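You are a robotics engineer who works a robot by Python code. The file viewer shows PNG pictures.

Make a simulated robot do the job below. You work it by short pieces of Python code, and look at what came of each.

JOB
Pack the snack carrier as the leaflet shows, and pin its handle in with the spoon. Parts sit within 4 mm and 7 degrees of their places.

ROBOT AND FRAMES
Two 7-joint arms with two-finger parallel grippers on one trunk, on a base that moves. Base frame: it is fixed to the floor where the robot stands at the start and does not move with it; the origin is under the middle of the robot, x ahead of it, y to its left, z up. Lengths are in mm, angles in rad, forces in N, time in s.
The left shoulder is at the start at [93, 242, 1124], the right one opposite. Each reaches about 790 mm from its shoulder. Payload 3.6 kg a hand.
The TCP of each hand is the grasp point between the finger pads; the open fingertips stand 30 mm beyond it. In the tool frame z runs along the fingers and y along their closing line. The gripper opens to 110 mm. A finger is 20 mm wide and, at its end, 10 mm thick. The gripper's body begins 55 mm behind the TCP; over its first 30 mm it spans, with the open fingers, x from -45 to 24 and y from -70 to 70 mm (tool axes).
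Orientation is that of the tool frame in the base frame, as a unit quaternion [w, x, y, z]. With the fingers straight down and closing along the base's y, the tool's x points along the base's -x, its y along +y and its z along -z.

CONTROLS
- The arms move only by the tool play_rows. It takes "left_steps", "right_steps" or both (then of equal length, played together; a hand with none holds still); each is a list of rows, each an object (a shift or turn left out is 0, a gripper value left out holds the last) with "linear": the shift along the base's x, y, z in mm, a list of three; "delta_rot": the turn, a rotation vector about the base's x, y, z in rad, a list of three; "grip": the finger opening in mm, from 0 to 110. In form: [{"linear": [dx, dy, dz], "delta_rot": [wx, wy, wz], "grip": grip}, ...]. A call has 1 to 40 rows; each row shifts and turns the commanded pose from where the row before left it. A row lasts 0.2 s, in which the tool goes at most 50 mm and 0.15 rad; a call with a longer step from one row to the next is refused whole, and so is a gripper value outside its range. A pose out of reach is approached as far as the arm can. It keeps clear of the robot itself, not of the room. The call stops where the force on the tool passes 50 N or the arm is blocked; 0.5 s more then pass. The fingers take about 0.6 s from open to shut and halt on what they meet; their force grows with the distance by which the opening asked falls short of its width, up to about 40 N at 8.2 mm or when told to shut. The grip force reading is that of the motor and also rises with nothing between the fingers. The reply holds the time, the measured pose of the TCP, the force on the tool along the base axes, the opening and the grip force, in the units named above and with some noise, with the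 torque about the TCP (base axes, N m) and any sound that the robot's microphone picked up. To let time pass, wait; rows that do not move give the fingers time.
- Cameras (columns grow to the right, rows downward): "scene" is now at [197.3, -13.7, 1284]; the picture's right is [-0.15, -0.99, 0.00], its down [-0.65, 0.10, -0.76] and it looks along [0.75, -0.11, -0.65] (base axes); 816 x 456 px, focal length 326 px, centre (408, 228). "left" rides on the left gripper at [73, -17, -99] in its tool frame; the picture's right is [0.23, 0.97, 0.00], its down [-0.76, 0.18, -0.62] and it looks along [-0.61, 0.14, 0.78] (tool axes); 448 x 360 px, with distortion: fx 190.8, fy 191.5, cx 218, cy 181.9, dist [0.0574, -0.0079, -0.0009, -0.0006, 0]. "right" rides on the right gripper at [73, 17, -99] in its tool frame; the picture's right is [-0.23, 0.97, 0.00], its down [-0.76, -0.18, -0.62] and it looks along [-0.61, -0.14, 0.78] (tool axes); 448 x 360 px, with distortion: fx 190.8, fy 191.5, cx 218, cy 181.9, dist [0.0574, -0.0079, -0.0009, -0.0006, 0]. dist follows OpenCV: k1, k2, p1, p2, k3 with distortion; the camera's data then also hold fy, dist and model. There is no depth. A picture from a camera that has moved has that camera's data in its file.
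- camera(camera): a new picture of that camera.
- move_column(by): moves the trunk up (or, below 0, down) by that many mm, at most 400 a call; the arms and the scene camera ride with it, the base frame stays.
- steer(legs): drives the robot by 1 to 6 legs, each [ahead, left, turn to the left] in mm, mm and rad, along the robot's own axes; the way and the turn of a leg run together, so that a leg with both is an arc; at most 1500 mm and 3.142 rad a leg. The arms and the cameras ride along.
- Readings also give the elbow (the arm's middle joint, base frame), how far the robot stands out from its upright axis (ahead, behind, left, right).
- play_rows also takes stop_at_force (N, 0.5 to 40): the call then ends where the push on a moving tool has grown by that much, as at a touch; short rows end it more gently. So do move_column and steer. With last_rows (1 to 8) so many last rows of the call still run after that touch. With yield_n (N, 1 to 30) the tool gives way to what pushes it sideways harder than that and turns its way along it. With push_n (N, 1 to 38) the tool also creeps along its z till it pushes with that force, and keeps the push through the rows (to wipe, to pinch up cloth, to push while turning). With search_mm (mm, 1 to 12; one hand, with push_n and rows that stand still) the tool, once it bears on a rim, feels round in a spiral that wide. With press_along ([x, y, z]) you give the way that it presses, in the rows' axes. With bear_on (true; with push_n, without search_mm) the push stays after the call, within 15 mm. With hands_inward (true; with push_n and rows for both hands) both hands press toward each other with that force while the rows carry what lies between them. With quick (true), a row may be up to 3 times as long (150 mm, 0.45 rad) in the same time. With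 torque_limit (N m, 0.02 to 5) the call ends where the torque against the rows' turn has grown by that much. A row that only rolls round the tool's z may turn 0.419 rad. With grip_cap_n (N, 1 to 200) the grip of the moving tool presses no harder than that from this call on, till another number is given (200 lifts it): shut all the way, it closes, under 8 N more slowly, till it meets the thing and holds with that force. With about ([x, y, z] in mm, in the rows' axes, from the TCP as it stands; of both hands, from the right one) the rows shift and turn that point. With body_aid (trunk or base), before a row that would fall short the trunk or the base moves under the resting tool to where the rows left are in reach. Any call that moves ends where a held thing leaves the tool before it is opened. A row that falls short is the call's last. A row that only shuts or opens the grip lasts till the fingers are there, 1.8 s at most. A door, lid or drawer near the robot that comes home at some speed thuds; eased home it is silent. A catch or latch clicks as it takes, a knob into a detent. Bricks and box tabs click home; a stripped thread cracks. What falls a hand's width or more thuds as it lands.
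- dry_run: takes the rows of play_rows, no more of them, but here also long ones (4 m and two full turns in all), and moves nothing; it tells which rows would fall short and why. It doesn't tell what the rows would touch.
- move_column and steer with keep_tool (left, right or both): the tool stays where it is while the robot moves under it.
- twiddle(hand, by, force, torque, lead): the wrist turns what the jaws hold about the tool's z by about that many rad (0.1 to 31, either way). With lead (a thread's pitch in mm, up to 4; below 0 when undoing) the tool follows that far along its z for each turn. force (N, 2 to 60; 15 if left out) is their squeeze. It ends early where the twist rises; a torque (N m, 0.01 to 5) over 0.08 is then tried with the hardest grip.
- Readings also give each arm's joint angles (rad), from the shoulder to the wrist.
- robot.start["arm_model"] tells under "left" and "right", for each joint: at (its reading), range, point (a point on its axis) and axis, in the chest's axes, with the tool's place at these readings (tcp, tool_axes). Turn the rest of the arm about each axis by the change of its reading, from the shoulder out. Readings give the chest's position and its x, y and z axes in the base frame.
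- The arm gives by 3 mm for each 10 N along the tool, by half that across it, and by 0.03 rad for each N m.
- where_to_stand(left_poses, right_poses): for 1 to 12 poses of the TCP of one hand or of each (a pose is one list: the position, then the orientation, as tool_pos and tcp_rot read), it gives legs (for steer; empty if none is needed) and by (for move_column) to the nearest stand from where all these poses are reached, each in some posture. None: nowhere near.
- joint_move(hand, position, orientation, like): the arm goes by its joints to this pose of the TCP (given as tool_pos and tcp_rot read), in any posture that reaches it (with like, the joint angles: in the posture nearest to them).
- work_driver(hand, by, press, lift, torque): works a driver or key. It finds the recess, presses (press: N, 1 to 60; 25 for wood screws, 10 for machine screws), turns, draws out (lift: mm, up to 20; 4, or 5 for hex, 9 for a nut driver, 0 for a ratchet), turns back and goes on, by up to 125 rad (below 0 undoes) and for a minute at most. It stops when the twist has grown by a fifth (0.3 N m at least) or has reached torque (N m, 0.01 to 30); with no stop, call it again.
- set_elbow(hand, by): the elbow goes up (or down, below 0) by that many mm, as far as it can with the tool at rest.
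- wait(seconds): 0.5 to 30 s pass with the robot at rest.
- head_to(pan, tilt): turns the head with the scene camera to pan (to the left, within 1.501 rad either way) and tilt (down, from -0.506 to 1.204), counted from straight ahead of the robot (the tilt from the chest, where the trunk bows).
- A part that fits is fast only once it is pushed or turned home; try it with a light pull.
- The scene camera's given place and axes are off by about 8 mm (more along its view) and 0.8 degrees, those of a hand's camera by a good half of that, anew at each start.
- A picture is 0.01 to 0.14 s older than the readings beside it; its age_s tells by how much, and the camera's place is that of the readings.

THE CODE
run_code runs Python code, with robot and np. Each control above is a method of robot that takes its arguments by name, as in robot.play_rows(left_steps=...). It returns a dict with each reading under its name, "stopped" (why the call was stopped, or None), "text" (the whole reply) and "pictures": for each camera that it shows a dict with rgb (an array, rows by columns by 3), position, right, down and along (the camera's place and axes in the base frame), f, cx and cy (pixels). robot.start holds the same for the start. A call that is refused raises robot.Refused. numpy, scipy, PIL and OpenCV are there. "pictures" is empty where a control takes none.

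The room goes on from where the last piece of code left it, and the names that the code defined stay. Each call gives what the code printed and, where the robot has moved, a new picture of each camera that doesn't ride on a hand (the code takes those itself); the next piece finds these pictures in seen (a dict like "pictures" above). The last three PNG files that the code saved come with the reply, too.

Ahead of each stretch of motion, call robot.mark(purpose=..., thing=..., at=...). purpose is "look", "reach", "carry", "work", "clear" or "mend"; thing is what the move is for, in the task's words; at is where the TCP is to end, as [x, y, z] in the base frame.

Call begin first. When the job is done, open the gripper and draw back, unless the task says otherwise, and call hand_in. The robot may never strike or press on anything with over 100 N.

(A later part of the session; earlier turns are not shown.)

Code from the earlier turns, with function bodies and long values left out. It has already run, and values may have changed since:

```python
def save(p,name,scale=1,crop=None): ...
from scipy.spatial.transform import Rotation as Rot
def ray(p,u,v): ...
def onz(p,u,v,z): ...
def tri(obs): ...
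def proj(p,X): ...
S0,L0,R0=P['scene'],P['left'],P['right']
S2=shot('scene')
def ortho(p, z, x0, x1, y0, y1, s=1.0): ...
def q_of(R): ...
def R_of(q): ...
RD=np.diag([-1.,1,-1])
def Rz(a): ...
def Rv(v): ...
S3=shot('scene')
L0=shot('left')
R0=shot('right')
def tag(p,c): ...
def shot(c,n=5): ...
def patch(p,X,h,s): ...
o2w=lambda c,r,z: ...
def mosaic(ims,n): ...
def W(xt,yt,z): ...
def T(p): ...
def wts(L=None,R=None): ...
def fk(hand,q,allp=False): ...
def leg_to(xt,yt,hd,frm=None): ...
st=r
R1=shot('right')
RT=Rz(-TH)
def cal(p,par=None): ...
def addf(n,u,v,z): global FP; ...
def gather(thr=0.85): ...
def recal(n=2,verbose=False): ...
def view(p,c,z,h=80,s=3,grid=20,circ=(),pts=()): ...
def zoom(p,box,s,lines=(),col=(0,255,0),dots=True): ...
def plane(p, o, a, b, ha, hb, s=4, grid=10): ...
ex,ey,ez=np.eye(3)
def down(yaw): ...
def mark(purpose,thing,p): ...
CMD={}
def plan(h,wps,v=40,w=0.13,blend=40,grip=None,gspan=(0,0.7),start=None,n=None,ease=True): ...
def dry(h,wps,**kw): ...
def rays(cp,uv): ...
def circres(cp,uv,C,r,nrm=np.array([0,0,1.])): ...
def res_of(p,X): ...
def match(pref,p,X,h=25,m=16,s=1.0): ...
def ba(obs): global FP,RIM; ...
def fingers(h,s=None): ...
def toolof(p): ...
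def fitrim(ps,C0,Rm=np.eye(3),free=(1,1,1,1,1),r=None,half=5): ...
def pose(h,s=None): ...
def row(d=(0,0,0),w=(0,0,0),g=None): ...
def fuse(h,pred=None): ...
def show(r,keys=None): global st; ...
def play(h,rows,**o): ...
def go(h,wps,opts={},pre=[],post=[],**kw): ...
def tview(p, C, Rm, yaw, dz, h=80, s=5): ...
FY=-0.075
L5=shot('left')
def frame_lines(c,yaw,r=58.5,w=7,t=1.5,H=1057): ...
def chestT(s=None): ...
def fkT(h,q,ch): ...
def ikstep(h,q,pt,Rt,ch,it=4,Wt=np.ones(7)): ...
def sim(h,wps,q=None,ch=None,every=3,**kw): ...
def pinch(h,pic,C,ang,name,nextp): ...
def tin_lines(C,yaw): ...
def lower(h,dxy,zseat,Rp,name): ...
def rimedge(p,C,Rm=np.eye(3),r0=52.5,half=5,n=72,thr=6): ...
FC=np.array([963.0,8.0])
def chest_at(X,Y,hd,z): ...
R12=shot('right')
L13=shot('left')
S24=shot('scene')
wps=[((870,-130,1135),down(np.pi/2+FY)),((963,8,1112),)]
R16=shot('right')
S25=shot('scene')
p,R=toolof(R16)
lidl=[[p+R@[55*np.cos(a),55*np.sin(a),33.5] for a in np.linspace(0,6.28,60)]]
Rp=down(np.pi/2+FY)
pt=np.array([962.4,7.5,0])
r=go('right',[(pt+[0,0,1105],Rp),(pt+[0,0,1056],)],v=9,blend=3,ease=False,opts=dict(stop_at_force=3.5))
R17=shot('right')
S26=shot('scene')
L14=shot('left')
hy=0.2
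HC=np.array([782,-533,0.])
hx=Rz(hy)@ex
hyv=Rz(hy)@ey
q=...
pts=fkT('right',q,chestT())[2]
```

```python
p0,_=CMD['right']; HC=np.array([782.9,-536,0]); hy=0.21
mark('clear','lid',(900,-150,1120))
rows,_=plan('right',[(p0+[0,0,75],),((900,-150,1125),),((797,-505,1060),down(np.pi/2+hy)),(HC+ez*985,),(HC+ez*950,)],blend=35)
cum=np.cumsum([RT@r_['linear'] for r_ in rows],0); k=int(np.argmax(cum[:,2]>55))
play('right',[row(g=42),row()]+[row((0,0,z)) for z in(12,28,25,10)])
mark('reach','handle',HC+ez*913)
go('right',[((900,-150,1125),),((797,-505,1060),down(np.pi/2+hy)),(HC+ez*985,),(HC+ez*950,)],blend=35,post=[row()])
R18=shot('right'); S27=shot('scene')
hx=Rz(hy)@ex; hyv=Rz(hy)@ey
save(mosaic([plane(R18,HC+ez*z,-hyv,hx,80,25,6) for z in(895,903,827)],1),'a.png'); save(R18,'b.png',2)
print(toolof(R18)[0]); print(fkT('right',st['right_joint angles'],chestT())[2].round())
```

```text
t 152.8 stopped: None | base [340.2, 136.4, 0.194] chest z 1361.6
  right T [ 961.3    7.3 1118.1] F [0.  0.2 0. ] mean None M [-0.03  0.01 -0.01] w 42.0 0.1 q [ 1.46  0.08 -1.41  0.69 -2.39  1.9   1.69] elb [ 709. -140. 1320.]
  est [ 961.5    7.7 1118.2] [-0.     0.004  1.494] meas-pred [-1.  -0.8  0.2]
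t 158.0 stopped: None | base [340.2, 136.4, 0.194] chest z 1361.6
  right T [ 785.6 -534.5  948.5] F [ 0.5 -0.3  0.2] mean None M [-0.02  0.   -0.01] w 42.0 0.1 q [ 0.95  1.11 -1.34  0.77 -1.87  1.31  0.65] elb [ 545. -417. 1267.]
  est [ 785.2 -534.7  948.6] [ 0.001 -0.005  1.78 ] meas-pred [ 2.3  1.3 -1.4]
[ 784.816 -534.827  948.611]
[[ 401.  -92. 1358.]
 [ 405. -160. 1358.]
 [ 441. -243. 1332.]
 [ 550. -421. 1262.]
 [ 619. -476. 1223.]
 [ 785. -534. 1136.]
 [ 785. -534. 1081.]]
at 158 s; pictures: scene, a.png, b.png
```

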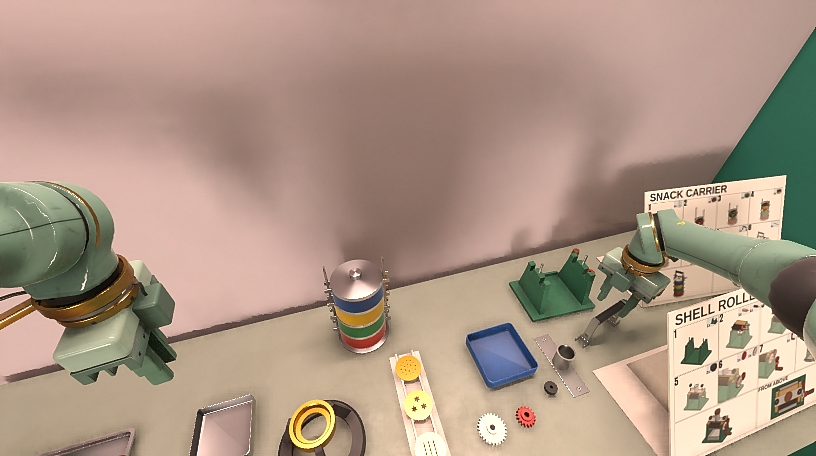

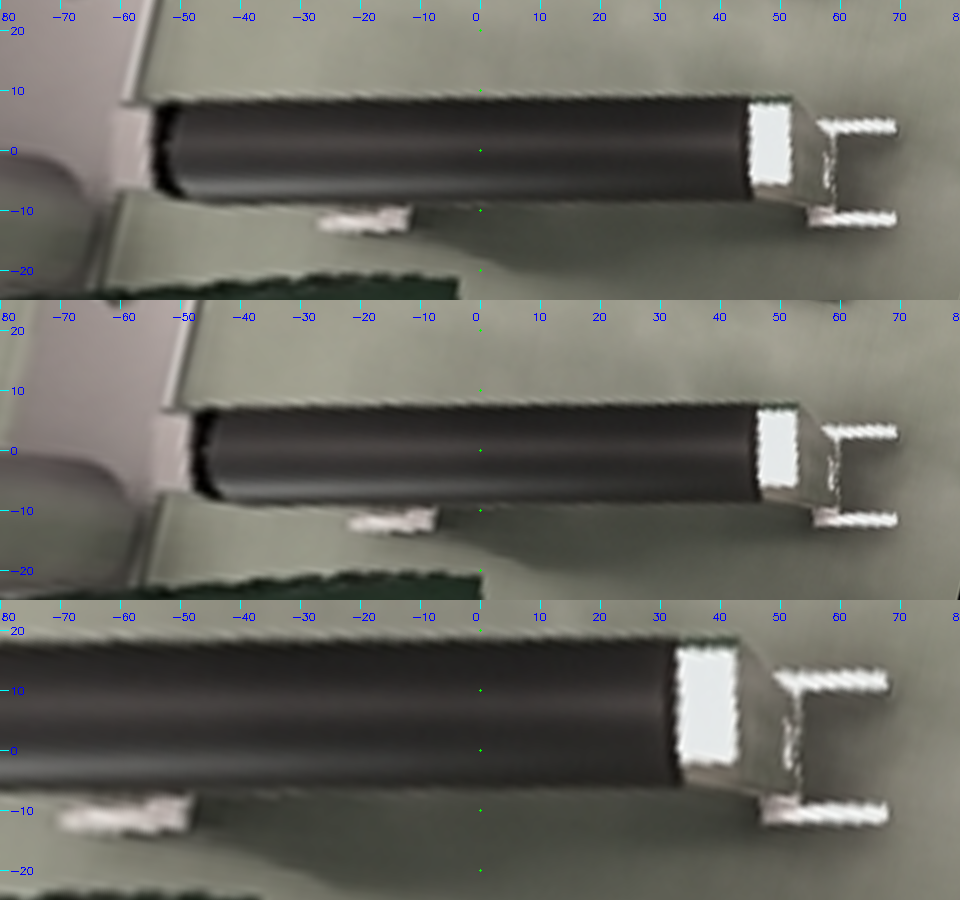

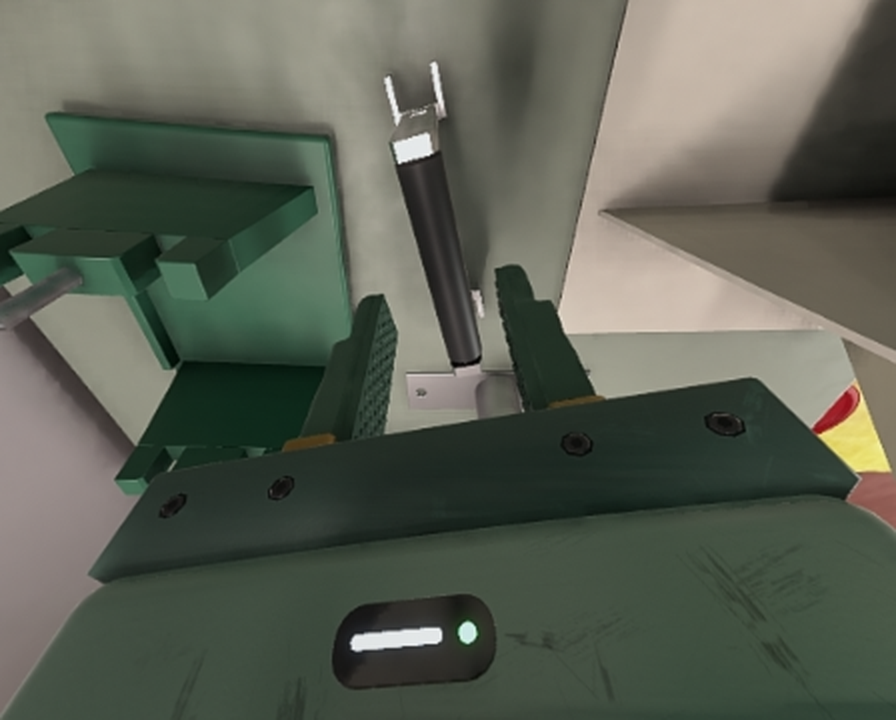

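```python
hy=0.218; t=HC+hyv*0.8+hx*0.3+ez*912.5
r=go('right',[(t+[0,0,20],down(np.pi/2+hy)),(t,)],v=9,blend=8,grip=30,ease=False,opts=dict(stop_at_force=4))
assert not r['stopped']
play('right',[row(g=0),row()],grip_cap_n=200)
R19=shot('right')
mark('carry','handle',(963,8,1106))
Rp=down(np.pi/2+FY)
go('right',[(t+[0,0,130],),((805,-480,1120),),((925,-110,1178),Rp),((962.7,7.8,1168),)],blend=40,post=[row()])
R20=shot('right'); S28=shot('scene'); p,R=toolof(R20); print(p)
def toolview(pic,z,ha=80,hb=25,s=6):
    p,R=toolof(pic); return plane(pic,p+R[:,2]*z,R[:,0],-R[:,1],ha,hb,s)
save(mosaic([toolview(R19,9.5),toolview(R20,9.5),toolview(R19,85.5),toolview(R20,85.5),toolview(R20,p[2]-1057)],1),'a.png')
def handle_lines(p,R,top=9.5):
    o=[]
    for s_ in(1,-1):
        o.append([p+R@[s_*54,y,z] for y,z in[(7,top),(7,top+86),(-7,top+86),(-7,top)]])
        for y in(-11,11): o.append([p+R@[s_*x,y,z] for x,z in[(48,top+76),(68,top+76),(68,top+86),(48,top+86)]])
    return o
save(zoom(S28,(300,190,420,320),7,frame_lines(FC,FY)+handle_lines(p,R)),'c.png')
```

```text
t 159.8 stopped: None | base [340.2, 136.4, 0.194] chest z 1361.6
  right T [ 783.3 -533.7  912.7] F [-0.3 -0.4  0.5] mean None M [ 0.    0.01 -0.03] w 31.7 0.1 q [ 0.9   1.   -1.32  0.59 -1.82  1.26  0.56] elb [ 565. -397. 1241.]
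  est [ 782.9 -534.9  912.8] [0.003 0.001 1.789] meas-pred [-0.2  0.5  0.6]
t 160.6 stopped: None | base [340.2, 136.4, 0.194] chest z 1361.6
  right T [ 783.3 -534.   912.9] F [-0.1 -0.3 -0.7] mean [0.04, -0.16, 0.12] M [-0.05  0.03  0.02] w 16.5 40.4 q [ 0.91  1.   -1.32  0.59 -1.82  1.26  0.56] elb [ 564. -397. 1242.]
  est [ 782.9 -534.9  913. ] [0.004 0.002 1.789] meas-pred [-0.1 -0.1  0.5]
t 166.0 stopped: None | base [340.2, 136.4, 0.194] chest z 1361.6
  right T [ 962.3    5.6 1165.2] F [ 0.3 -0.6  0.1] mean None M [-0.02 -0.05  0.04] w 16.5 39.8 q [ 1.53  0.09 -1.36  0.72 -2.45  2.02  1.63] elb [ 711. -142. 1343.]
  est [ 961.8    5.4 1166. ] [0.    0.002 1.495] meas-pred [-0.9 -2.4 -2. ]
[ 961.196    5.166 1166.733]
at 166 s; pictures: scene, a.png, c.png
```

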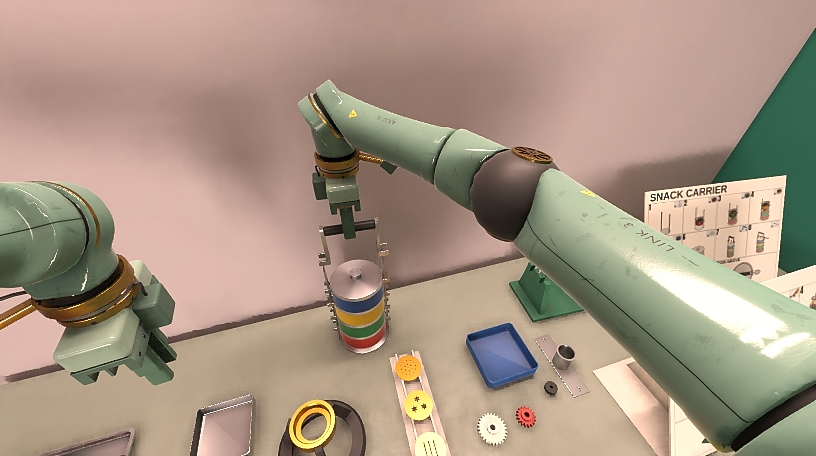

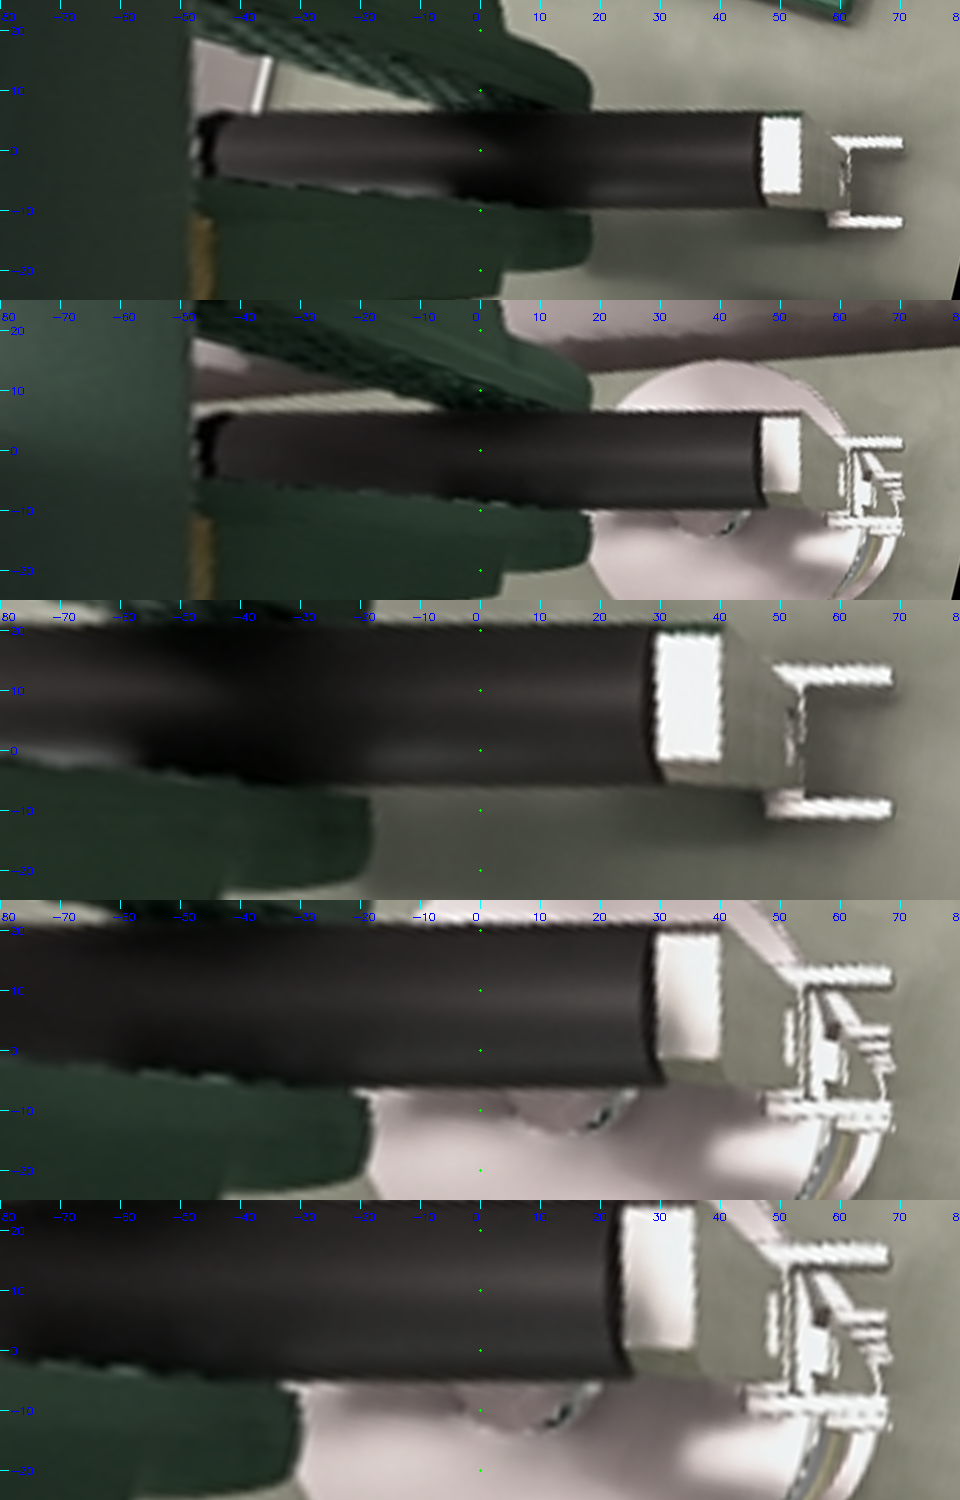

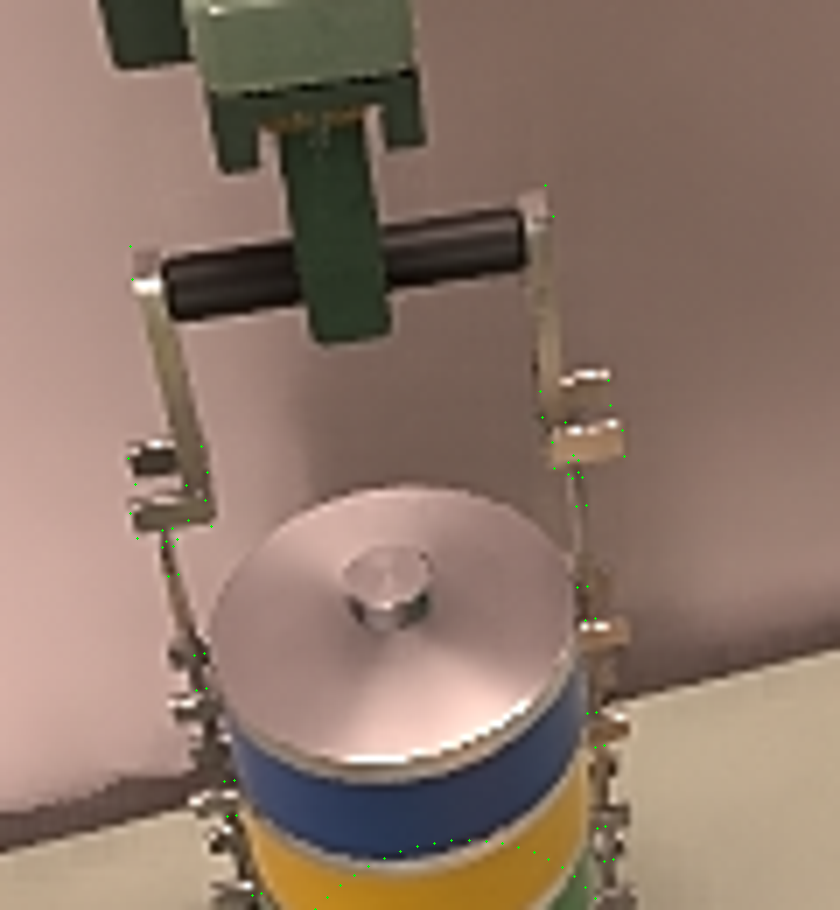

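```python
pt=np.array([961.7,7.7,0])
r=go('right',[(pt+[0,0,1160],Rp),(pt+[0,0,1117],)],v=8,blend=2,ease=False,opts=dict(stop_at_force=3.5))
if not r['stopped']: go('right',[(pt+[0,0,1098],Rp)],v=2.5,ease=False,opts=dict(stop_at_force=3))
R21=shot('right'); S29=shot('scene'); p,R=toolof(R21); print(p)
save(mosaic([toolview(R21,80),toolview(R21,p[2]-1057)],1),'a.png')
save(zoom(S29,(300,210,420,340),7),'c.png'); save(zoom(R21,(160,10,260,100),9),'b.png')
```

```text
t 168.5 stopped: None | base [340.2, 136.4, 0.194] chest z 1361.6
  right T [ 960.6   11.7 1120.5] F [ 0.3 -0.2 -0.7] mean None M [ 0.    0.02 -0.03] w 16.5 40.4 q [ 1.45  0.07 -1.35  0.7  -2.46  1.92  1.68] elb [ 709. -134. 1316.]
  est [ 960.8   11.7 1120.9] [0.001 0.002 1.494] meas-pred [-0.9  4.   3.9]
t 170.5 stopped: stopped in row 7 (right hand): the force on the tool changed by as much as was asked; the commanded pose now lies on the row's line, as far along as the tool got | base [340.2, 136.4, 0.194] chest z 1361.6
  right T [ 959.2    9.1 1106.7] F [-0.2 -0.2  0.1] mean None M [0.02 0.01 0.01] w 16.5 39.9 q [ 1.42  0.08 -1.35  0.7  -2.46  1.9   1.68] elb [ 710. -136. 1307.]
  est [ 959.3    8.3 1106.6] [0.001 0.001 1.494] meas-pred None
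[ 959.442    7.45  1106.538]
at 170 s; pictures: scene, a.png, c.png, b.png
```

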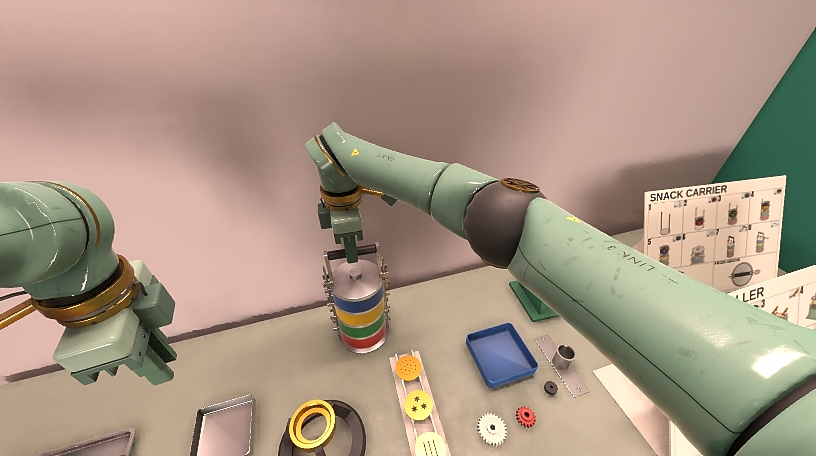

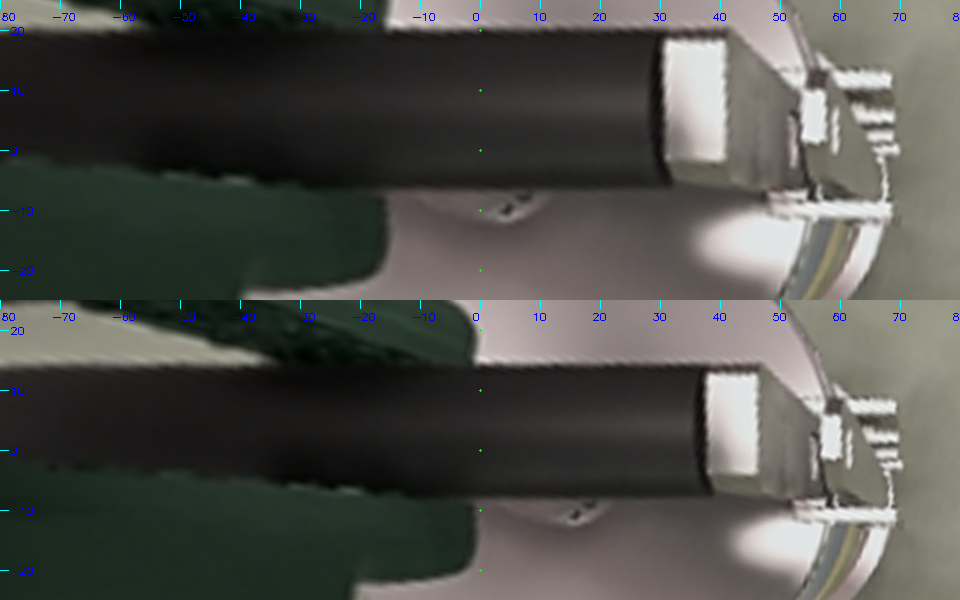

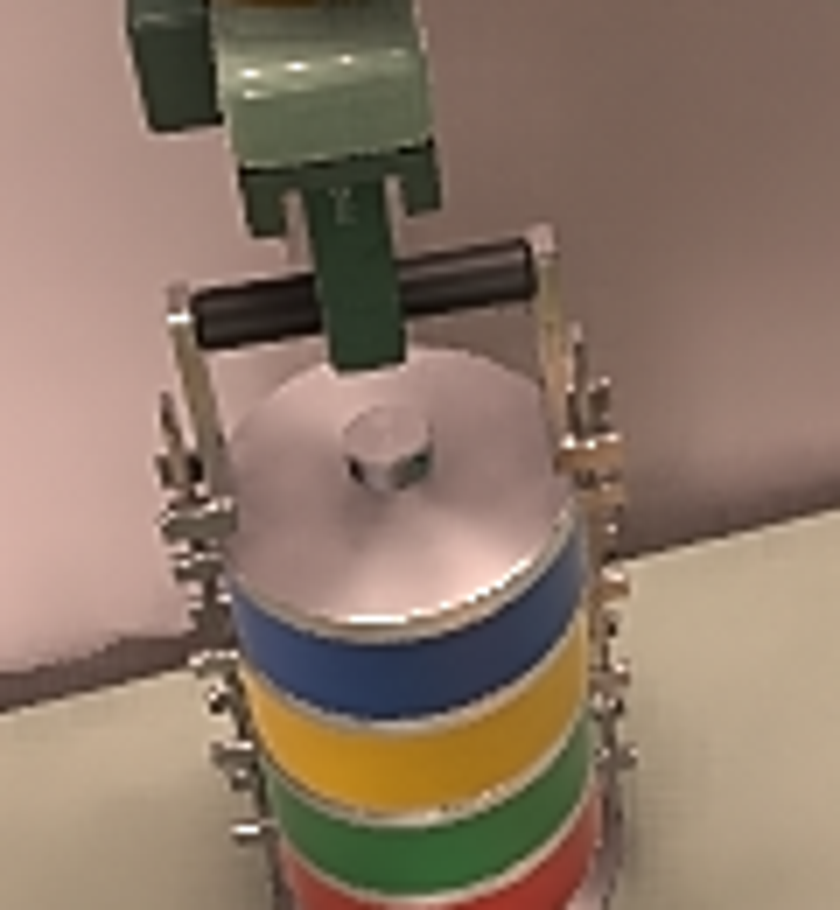

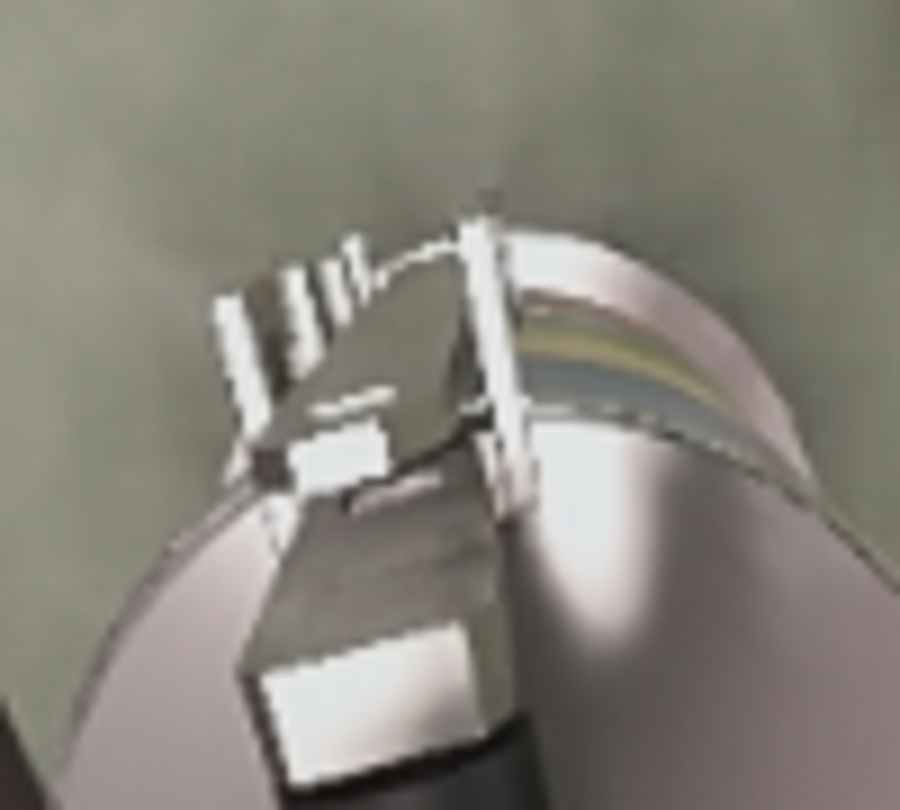

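```python
play('right',[row((0.9,0,0)),row((0.9,-0.1,0)),row(),row()])
R22=shot('right'); S30=shot('scene'); p,R=toolof(R22); print(p)
ax=Rz(FY)@ex; ay=Rz(FY)@ey; F0=np.array([*FC,0])
save(mosaic([plane(q_,F0-ay*58+ez*z,-ay,ax,16,16,14,5) for q_ in(R21,R22) for z in(1035.5,1057)],2),'a.png')
save(zoom(S30,(300,210,420,340),7),'c.png')
```

```text
t 171.5 stopped: None | base [340.2, 136.4, 0.194] chest z 1361.6
  right T [ 962.4    9.  1107.6] F [-1.8  0.9 -0.2] mean [-1.06, 0.13, -0.66] M [0.01 0.14 0.03] w 16.5 40.6 q [ 1.43  0.07 -1.35  0.67 -2.46  1.89  1.67] elb [ 708. -134. 1309.]
  est [ 961.3    8.6 1107. ] [-0.     0.001  1.495] meas-pred [0.3 0.8 0.7]
[ 960.57     8.919 1107.118]
at 171 s; pictures: scene, a.png, c.png
```

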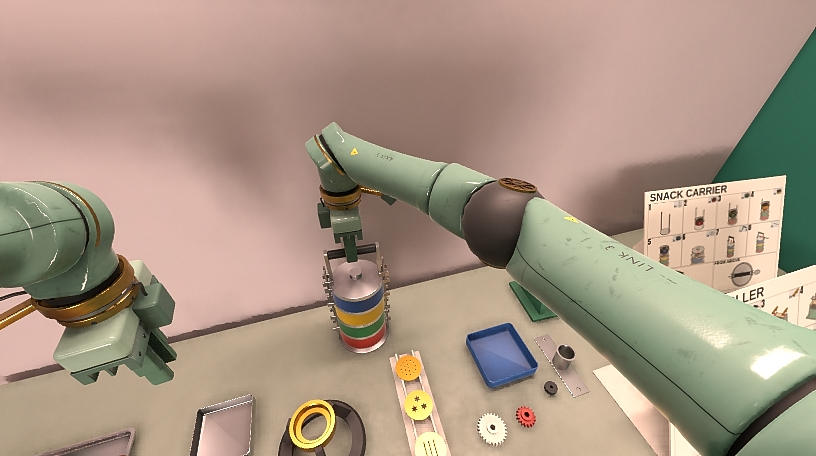

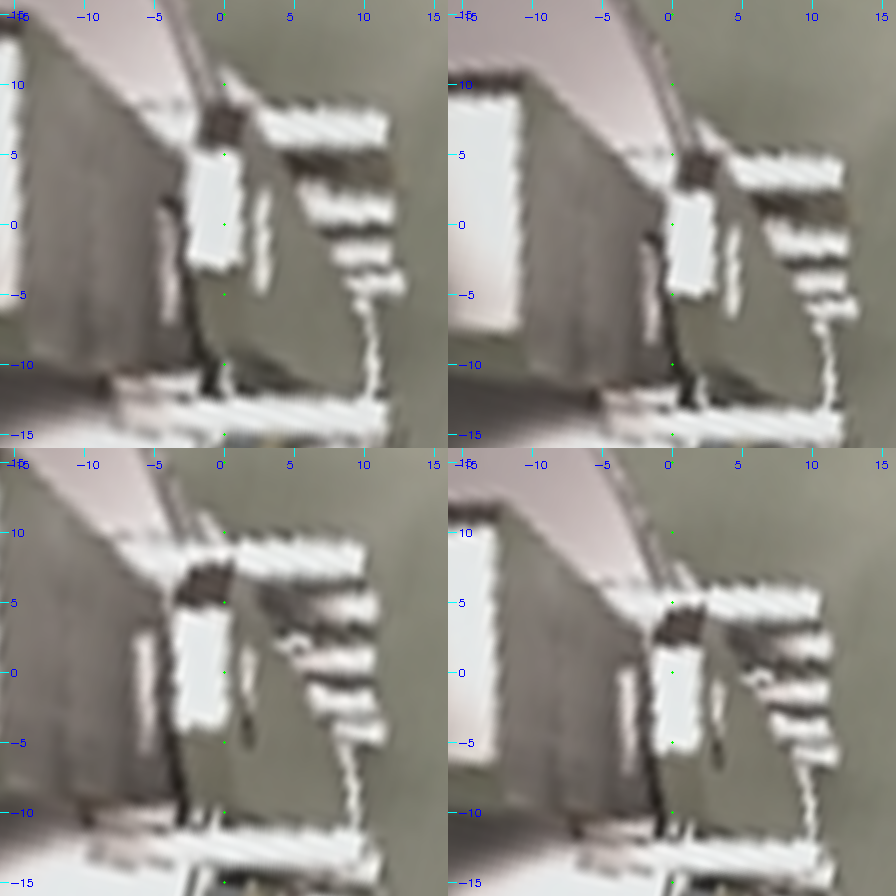

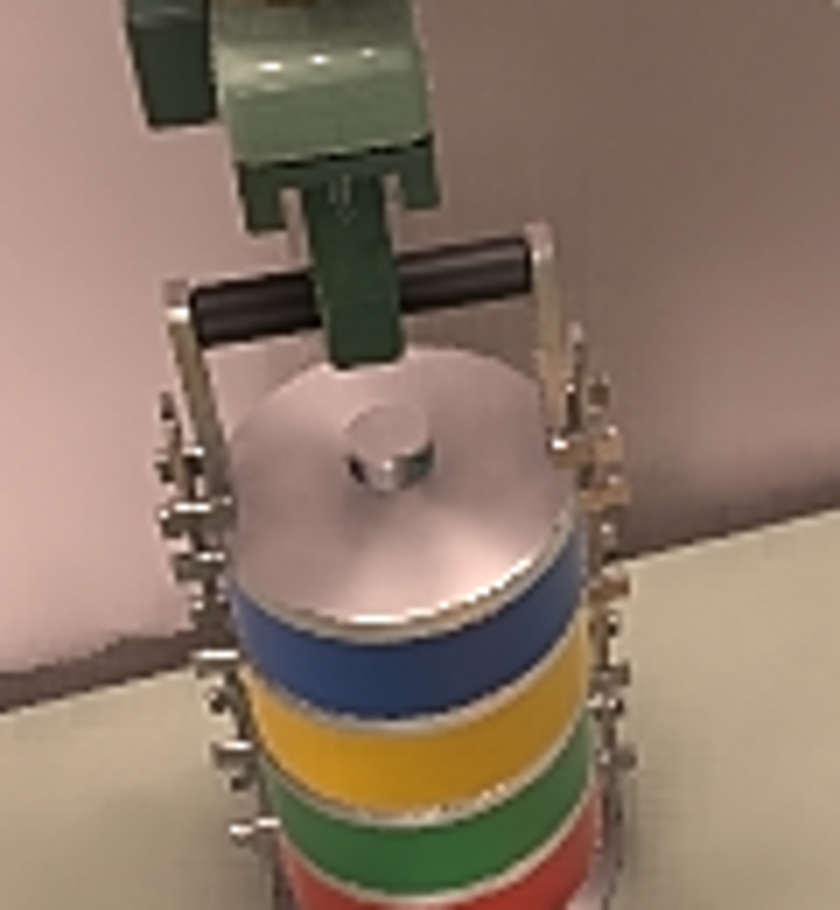

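```python
SC=np.array([547,-35,838.])
save(mosaic([plane(p,SC,-ey,ex,110,25,5) for p in(S0,S3,L0,R0,L5)],1),'a.png')
for yw in(np.pi/2,1.5*np.pi):
    wps=[((961,8,1150),),((860,-40,1150),),((700,-10,1050),down((np.pi/2+yw)/2)),((553,34,930),down(yw)),((553,34,860),)]
    q=sim('right',wps,every=5); dry('right',wps)
print(fkT('right',q,chestT())[2].round())
```

```text
0 [ 962.    9. 1119.] elb [ 714. -142. 1314.] q [ 1.45  0.08 -1.35  0.7  -2.45  1.92  1.67] err 0.0
5 [ 829.  -34. 1131.] elb [ 684. -283. 1291.] q [ 1.35  0.54 -1.33  1.68 -2.5   2.09  2.06] err 0.0
10 [ 674.   -2. 1029.] elb [ 648. -290. 1209.] q [ 1.04  0.56 -1.46  2.13 -2.76  2.03  2.46] err 0.0
15 [553.  34. 901.] elb [ 637. -234. 1162.] q [ 0.94  0.36 -1.95  2.05 -2.86  1.68  3.  ] err 13.8
17 [553.  34. 860.] elb [ 629. -227. 1151.] q [ 0.9   0.33 -2.01  1.92 -2.86  1.54  3.  ] err 11.3
18 right hand would fall short: row 16 (row 16: joint 5, 7 at its end (1 is at the shoulder); short by 23.0 mm and 0.017 rad; another posture of the arm reaches the last pose; with body_aid the robot looks for a place from which the rows are in reach)
0 [ 962.    9. 1119.] elb [ 714. -142. 1314.] q [ 1.45  0.08 -1.35  0.7  -2.45  1.92  1.67] err 0.0
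5 [ 847.  -37. 1142.] elb [ 689. -279. 1303.] q [ 1.39  0.53 -1.35  1.61 -2.46  2.08  1.9 ] err 0.0
10 [ 785.  -26. 1103.] elb [ 679. -295. 1290.] q [ 1.35  0.58 -1.46  1.85 -2.43  1.95  1.53] err 0.0
15 [ 723.  -14. 1065.] elb [ 675. -299. 1281.] q [ 1.33  0.6  -1.6   2.03 -2.44  1.82  1.17] err 0.0
20 [ 663.    1. 1020.] elb [ 679. -282. 1268.] q [ 1.31  0.54 -1.8   2.14 -2.51  1.69  0.81] err 0.0
25 [604.  19. 972.] elb [ 687. -243. 1252.] q [ 1.29  0.4  -2.02  2.17 -2.61  1.56  0.48] err 0.0
30 [553.  34. 903.] elb [ 684. -191. 1219.] q [ 1.2   0.22 -2.23  2.05 -2.72  1.4   0.21] err 0.0
32 [553.  34. 860.] elb [ 670. -188. 1194.] q [ 1.11  0.2  -2.26  1.92 -2.75  1.32  0.19] err 0.0
33 every row is in reach
[[ 401.  -92. 1358.]
 [ 404. -160. 1358.]
 [ 486. -175. 1314.]
 [ 670. -188. 1194.]
 [ 647. -115. 1135.]
 [ 553.   34. 1050.]
 [ 553.   34.  995.]]
at 171 s; pictures: scene, a.png
```

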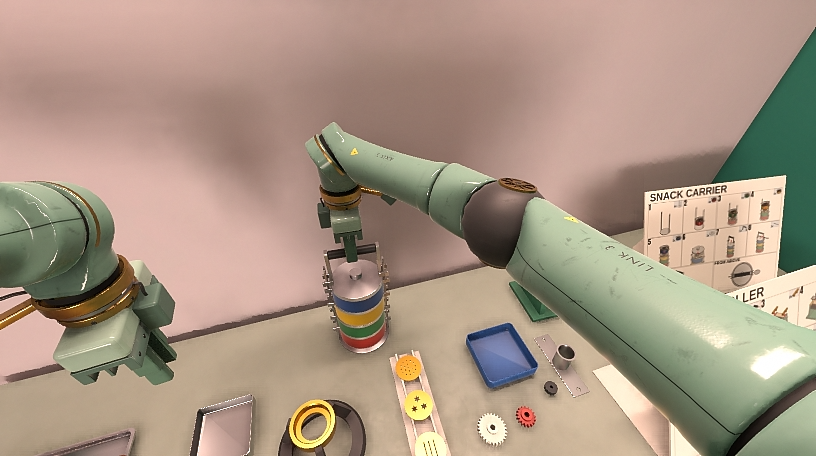

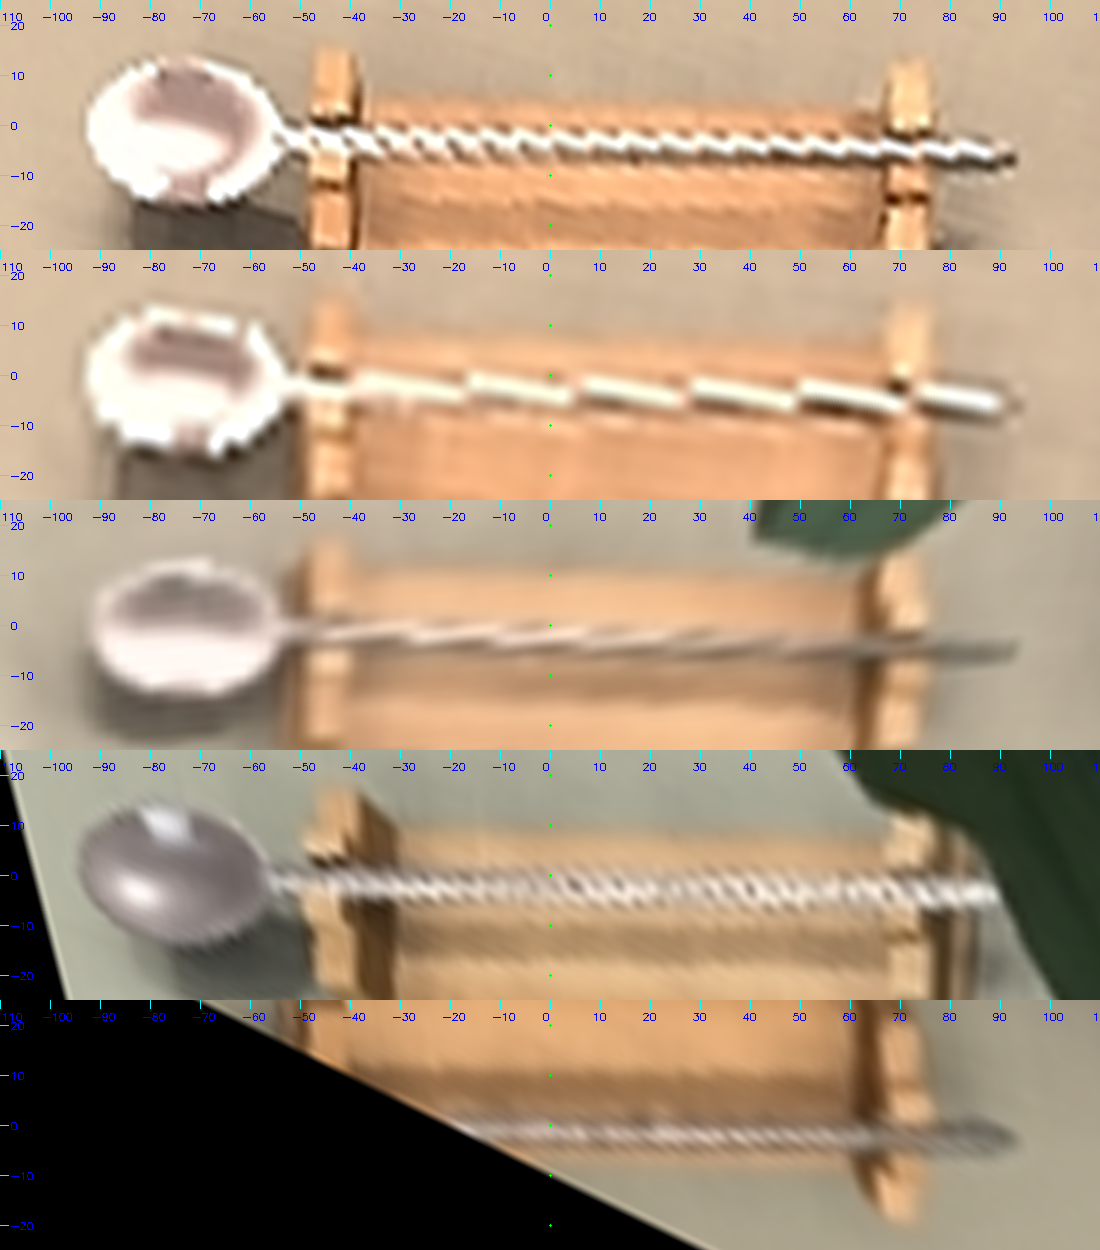

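```python
p0,_=CMD['right']
mark('clear','handle',(900,-60,1160))
go('right',[(p0+[0,0,52],),((900,-60,1160),)],pre=[row(g=44),row()],v=30,blend=20)
R23=shot('right'); S31=shot('scene')
sy=-0.022; SB=np.array([546.5,38.5,837]); Rs=down(1.5*np.pi+sy)
mark('reach','spoon',SB+ez*22)
go('right',[((700,-10,1040),down(np.pi)),(SB+ez*105,Rs),(SB+ez*58,)],w=0.145,post=[row()])
R24=shot('right'); L15=shot('left'); S32=shot('scene')
sx=Rz(sy)@ex; syv=Rz(sy)@ey
save(mosaic([plane(p,SB-syv*50,-syv,sx,80,22,7) for p in(R24,L15)],1),'a.png'); save(R24,'b.png',2)
save(mosaic([plane(R23,F0-ay*60+ez*1035,ax,ez,25,30,7),plane(R23,F0+ay*47.5+ez*1035,ax,ez,25,30,7),zoom(R23,(60,60,260,240),3),zoom(S32,(310,230,400,320),6)],2),'c.png')
print(toolof(R24)[0])
```

```text
t 173.9 stopped: None | base [340.2, 136.4, 0.194] chest z 1361.6
  right T [ 901.4  -60.8 1158.7] F [ 0.1 -0.3 -0.3] mean None M [ 0.01 -0.01 -0.02] w 43.6 0.0 q [ 1.46  0.48 -1.35  1.34 -2.44  2.07  1.83] elb [ 693. -259. 1319.]
  est [ 900.4  -60.3 1159.7] [-0.    -0.001  1.495] meas-pred [ 1.2 -0.9 -0.9]
t 179.7 stopped: None | base [340.2, 136.4, 0.194] chest z 1361.6
  right T [566.3  31.3 954.2] F [-0.8 -1.  -0.5] mean None M [-0.05  0.01  0.  ] w 43.6 0.0 q [ 1.28  0.29 -2.12  2.18 -2.67  1.51  0.34] elb [ 689. -208. 1248.]
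  > right hand out of reach, approached as far as the arm can: row 23 (row 23: the arm would meet the robot's body; short by 10.0 mm and 0.07 rad)
  est [566.   31.2 954.8] [-0.     0.007 -1.788] meas-pred [19.5 -7.3 59.8]
[565.681  30.991 955.354]
at 180 s; pictures: scene, a.png, b.png, c.png
```

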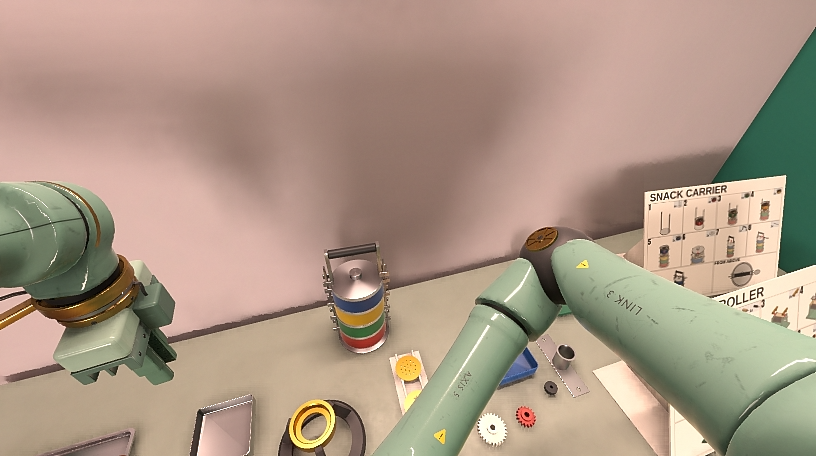

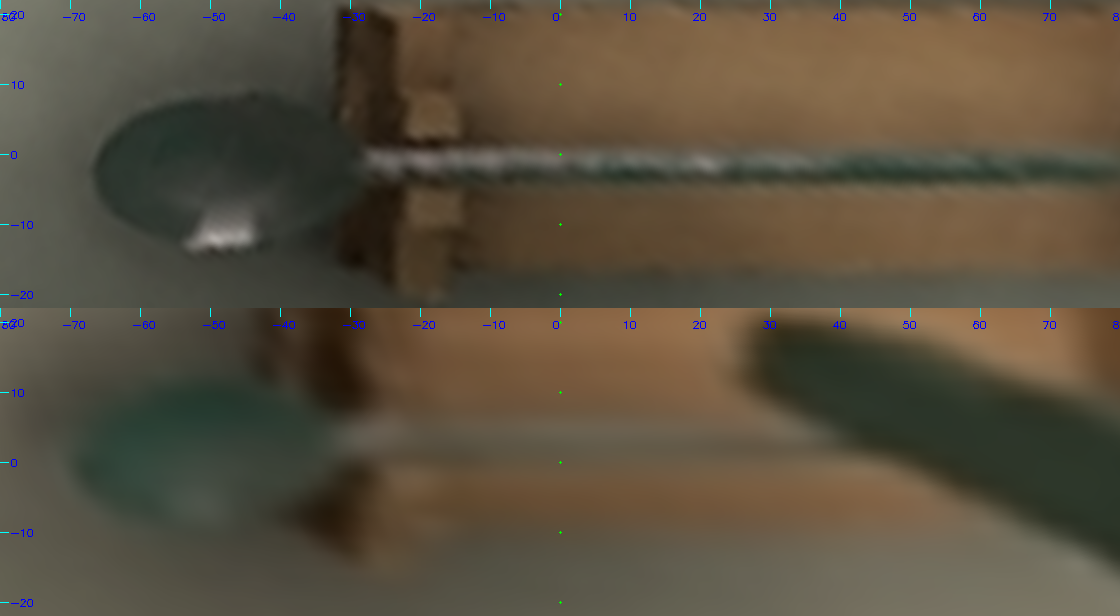

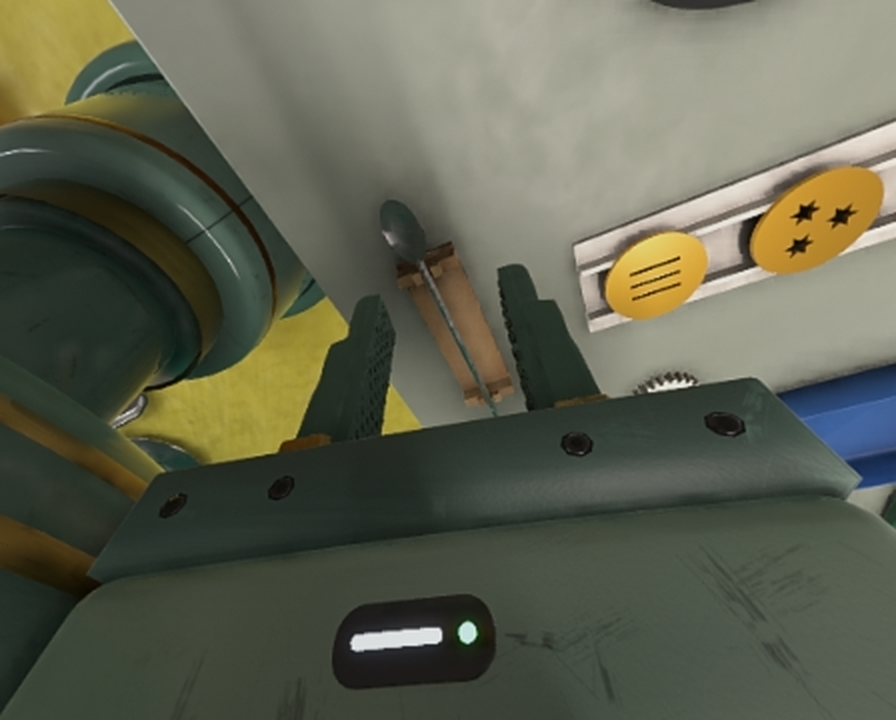

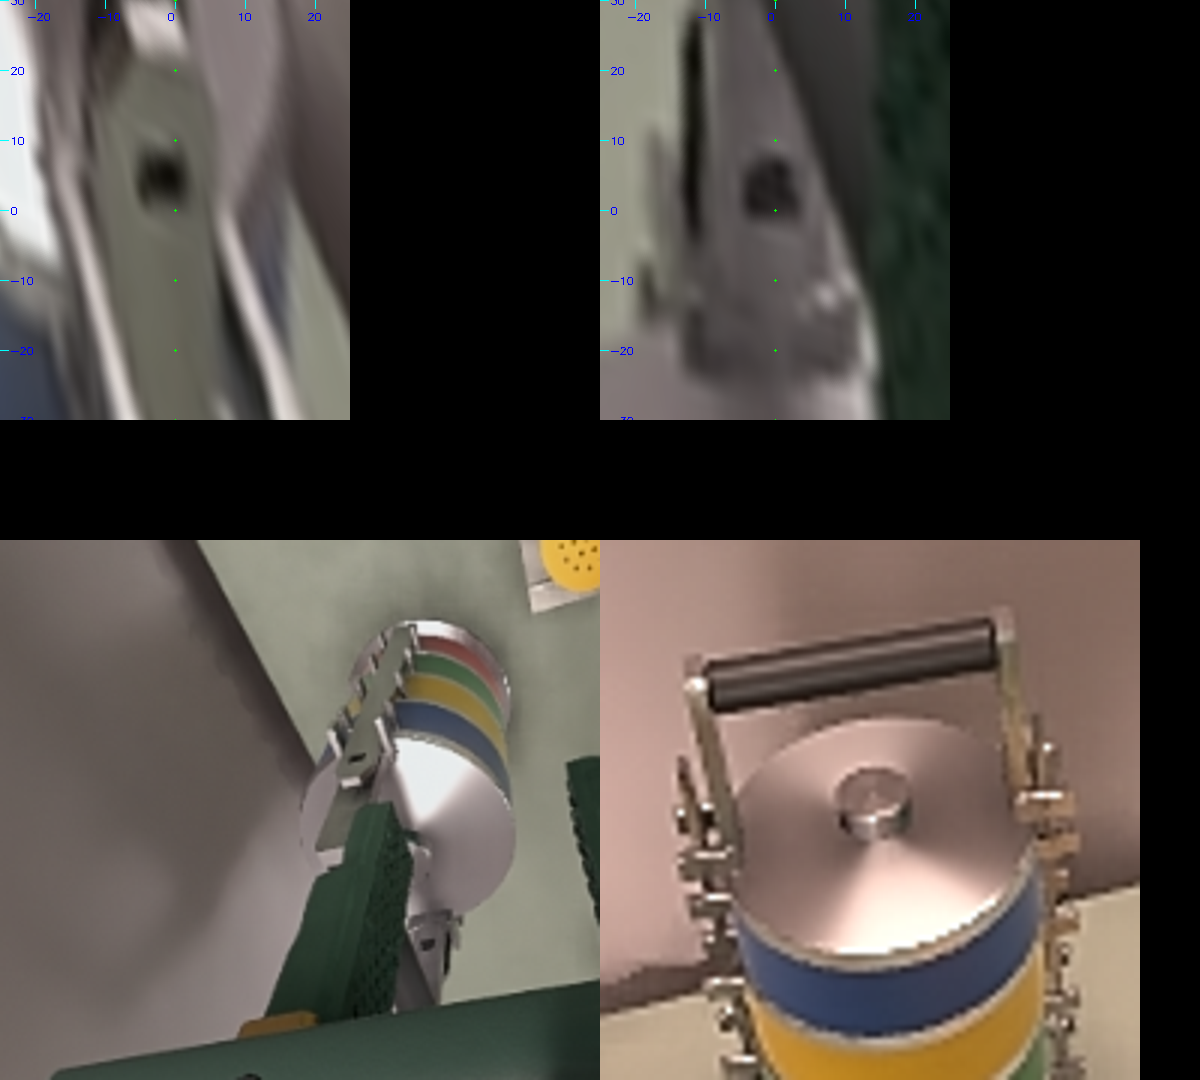

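```python
for wps in ([((560,36,915),Rs),(SB+ez*55,)],[((560,36,915),Rs),(SB+ez*55,),(SB+ez*20,)],[((566,36,900),Rs),(SB+ez*45,),(SB+ez*20,)]):
    dry('right',wps,v=15)
```

```text
7 every row is in reach
9 every row is in reach
9 every row is in reach
at 180 s; pictures: scene
```

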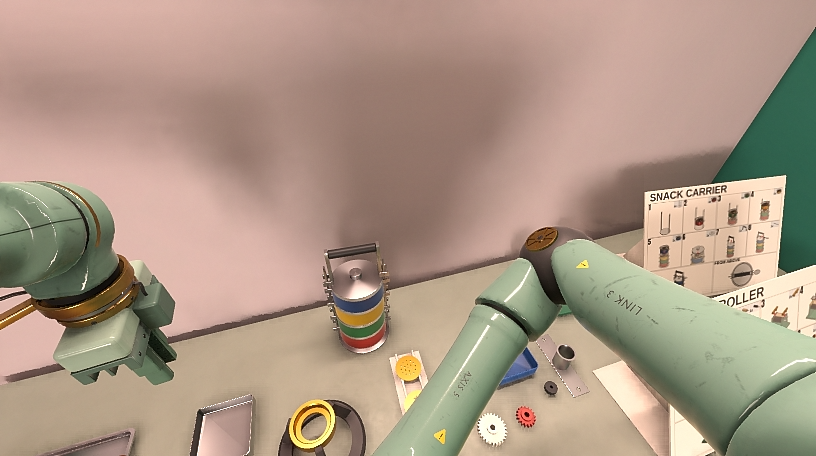

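```python
go('right',[((562,36,912),Rs),(SB+ez*45,)],v=18,post=[row()])
R25=shot('right'); print(toolof(R25)[0],Rot.from_matrix(toolof(R25)[1]@RD.T).as_rotvec())
save(mosaic([plane(R25,SB-syv*50,-syv,sx,80,22,7)],1),'a.png'); save(zoom(R25,(150,80,300,230),6),'b.png')
```

```text
t 181.4 stopped: None | base [340.2, 136.4, 0.194] chest z 1361.6
  right T [548.5  38.3 882.7] F [ 0.5 -0.2  0.1] mean None M [ 0.02 -0.   -0.02] w 43.6 0.0 q [ 1.14  0.2  -2.23  1.98 -2.75  1.38  0.22] elb [ 670. -182. 1202.]
  est [547.7  38.4 882. ] [ 0.001  0.002 -1.594] meas-pred [ 2.4 -0.2  0.1]
[549.294  38.271 881.463] [ 0.002  0.003 -1.594]
at 181 s; pictures: scene, a.png, b.png
```

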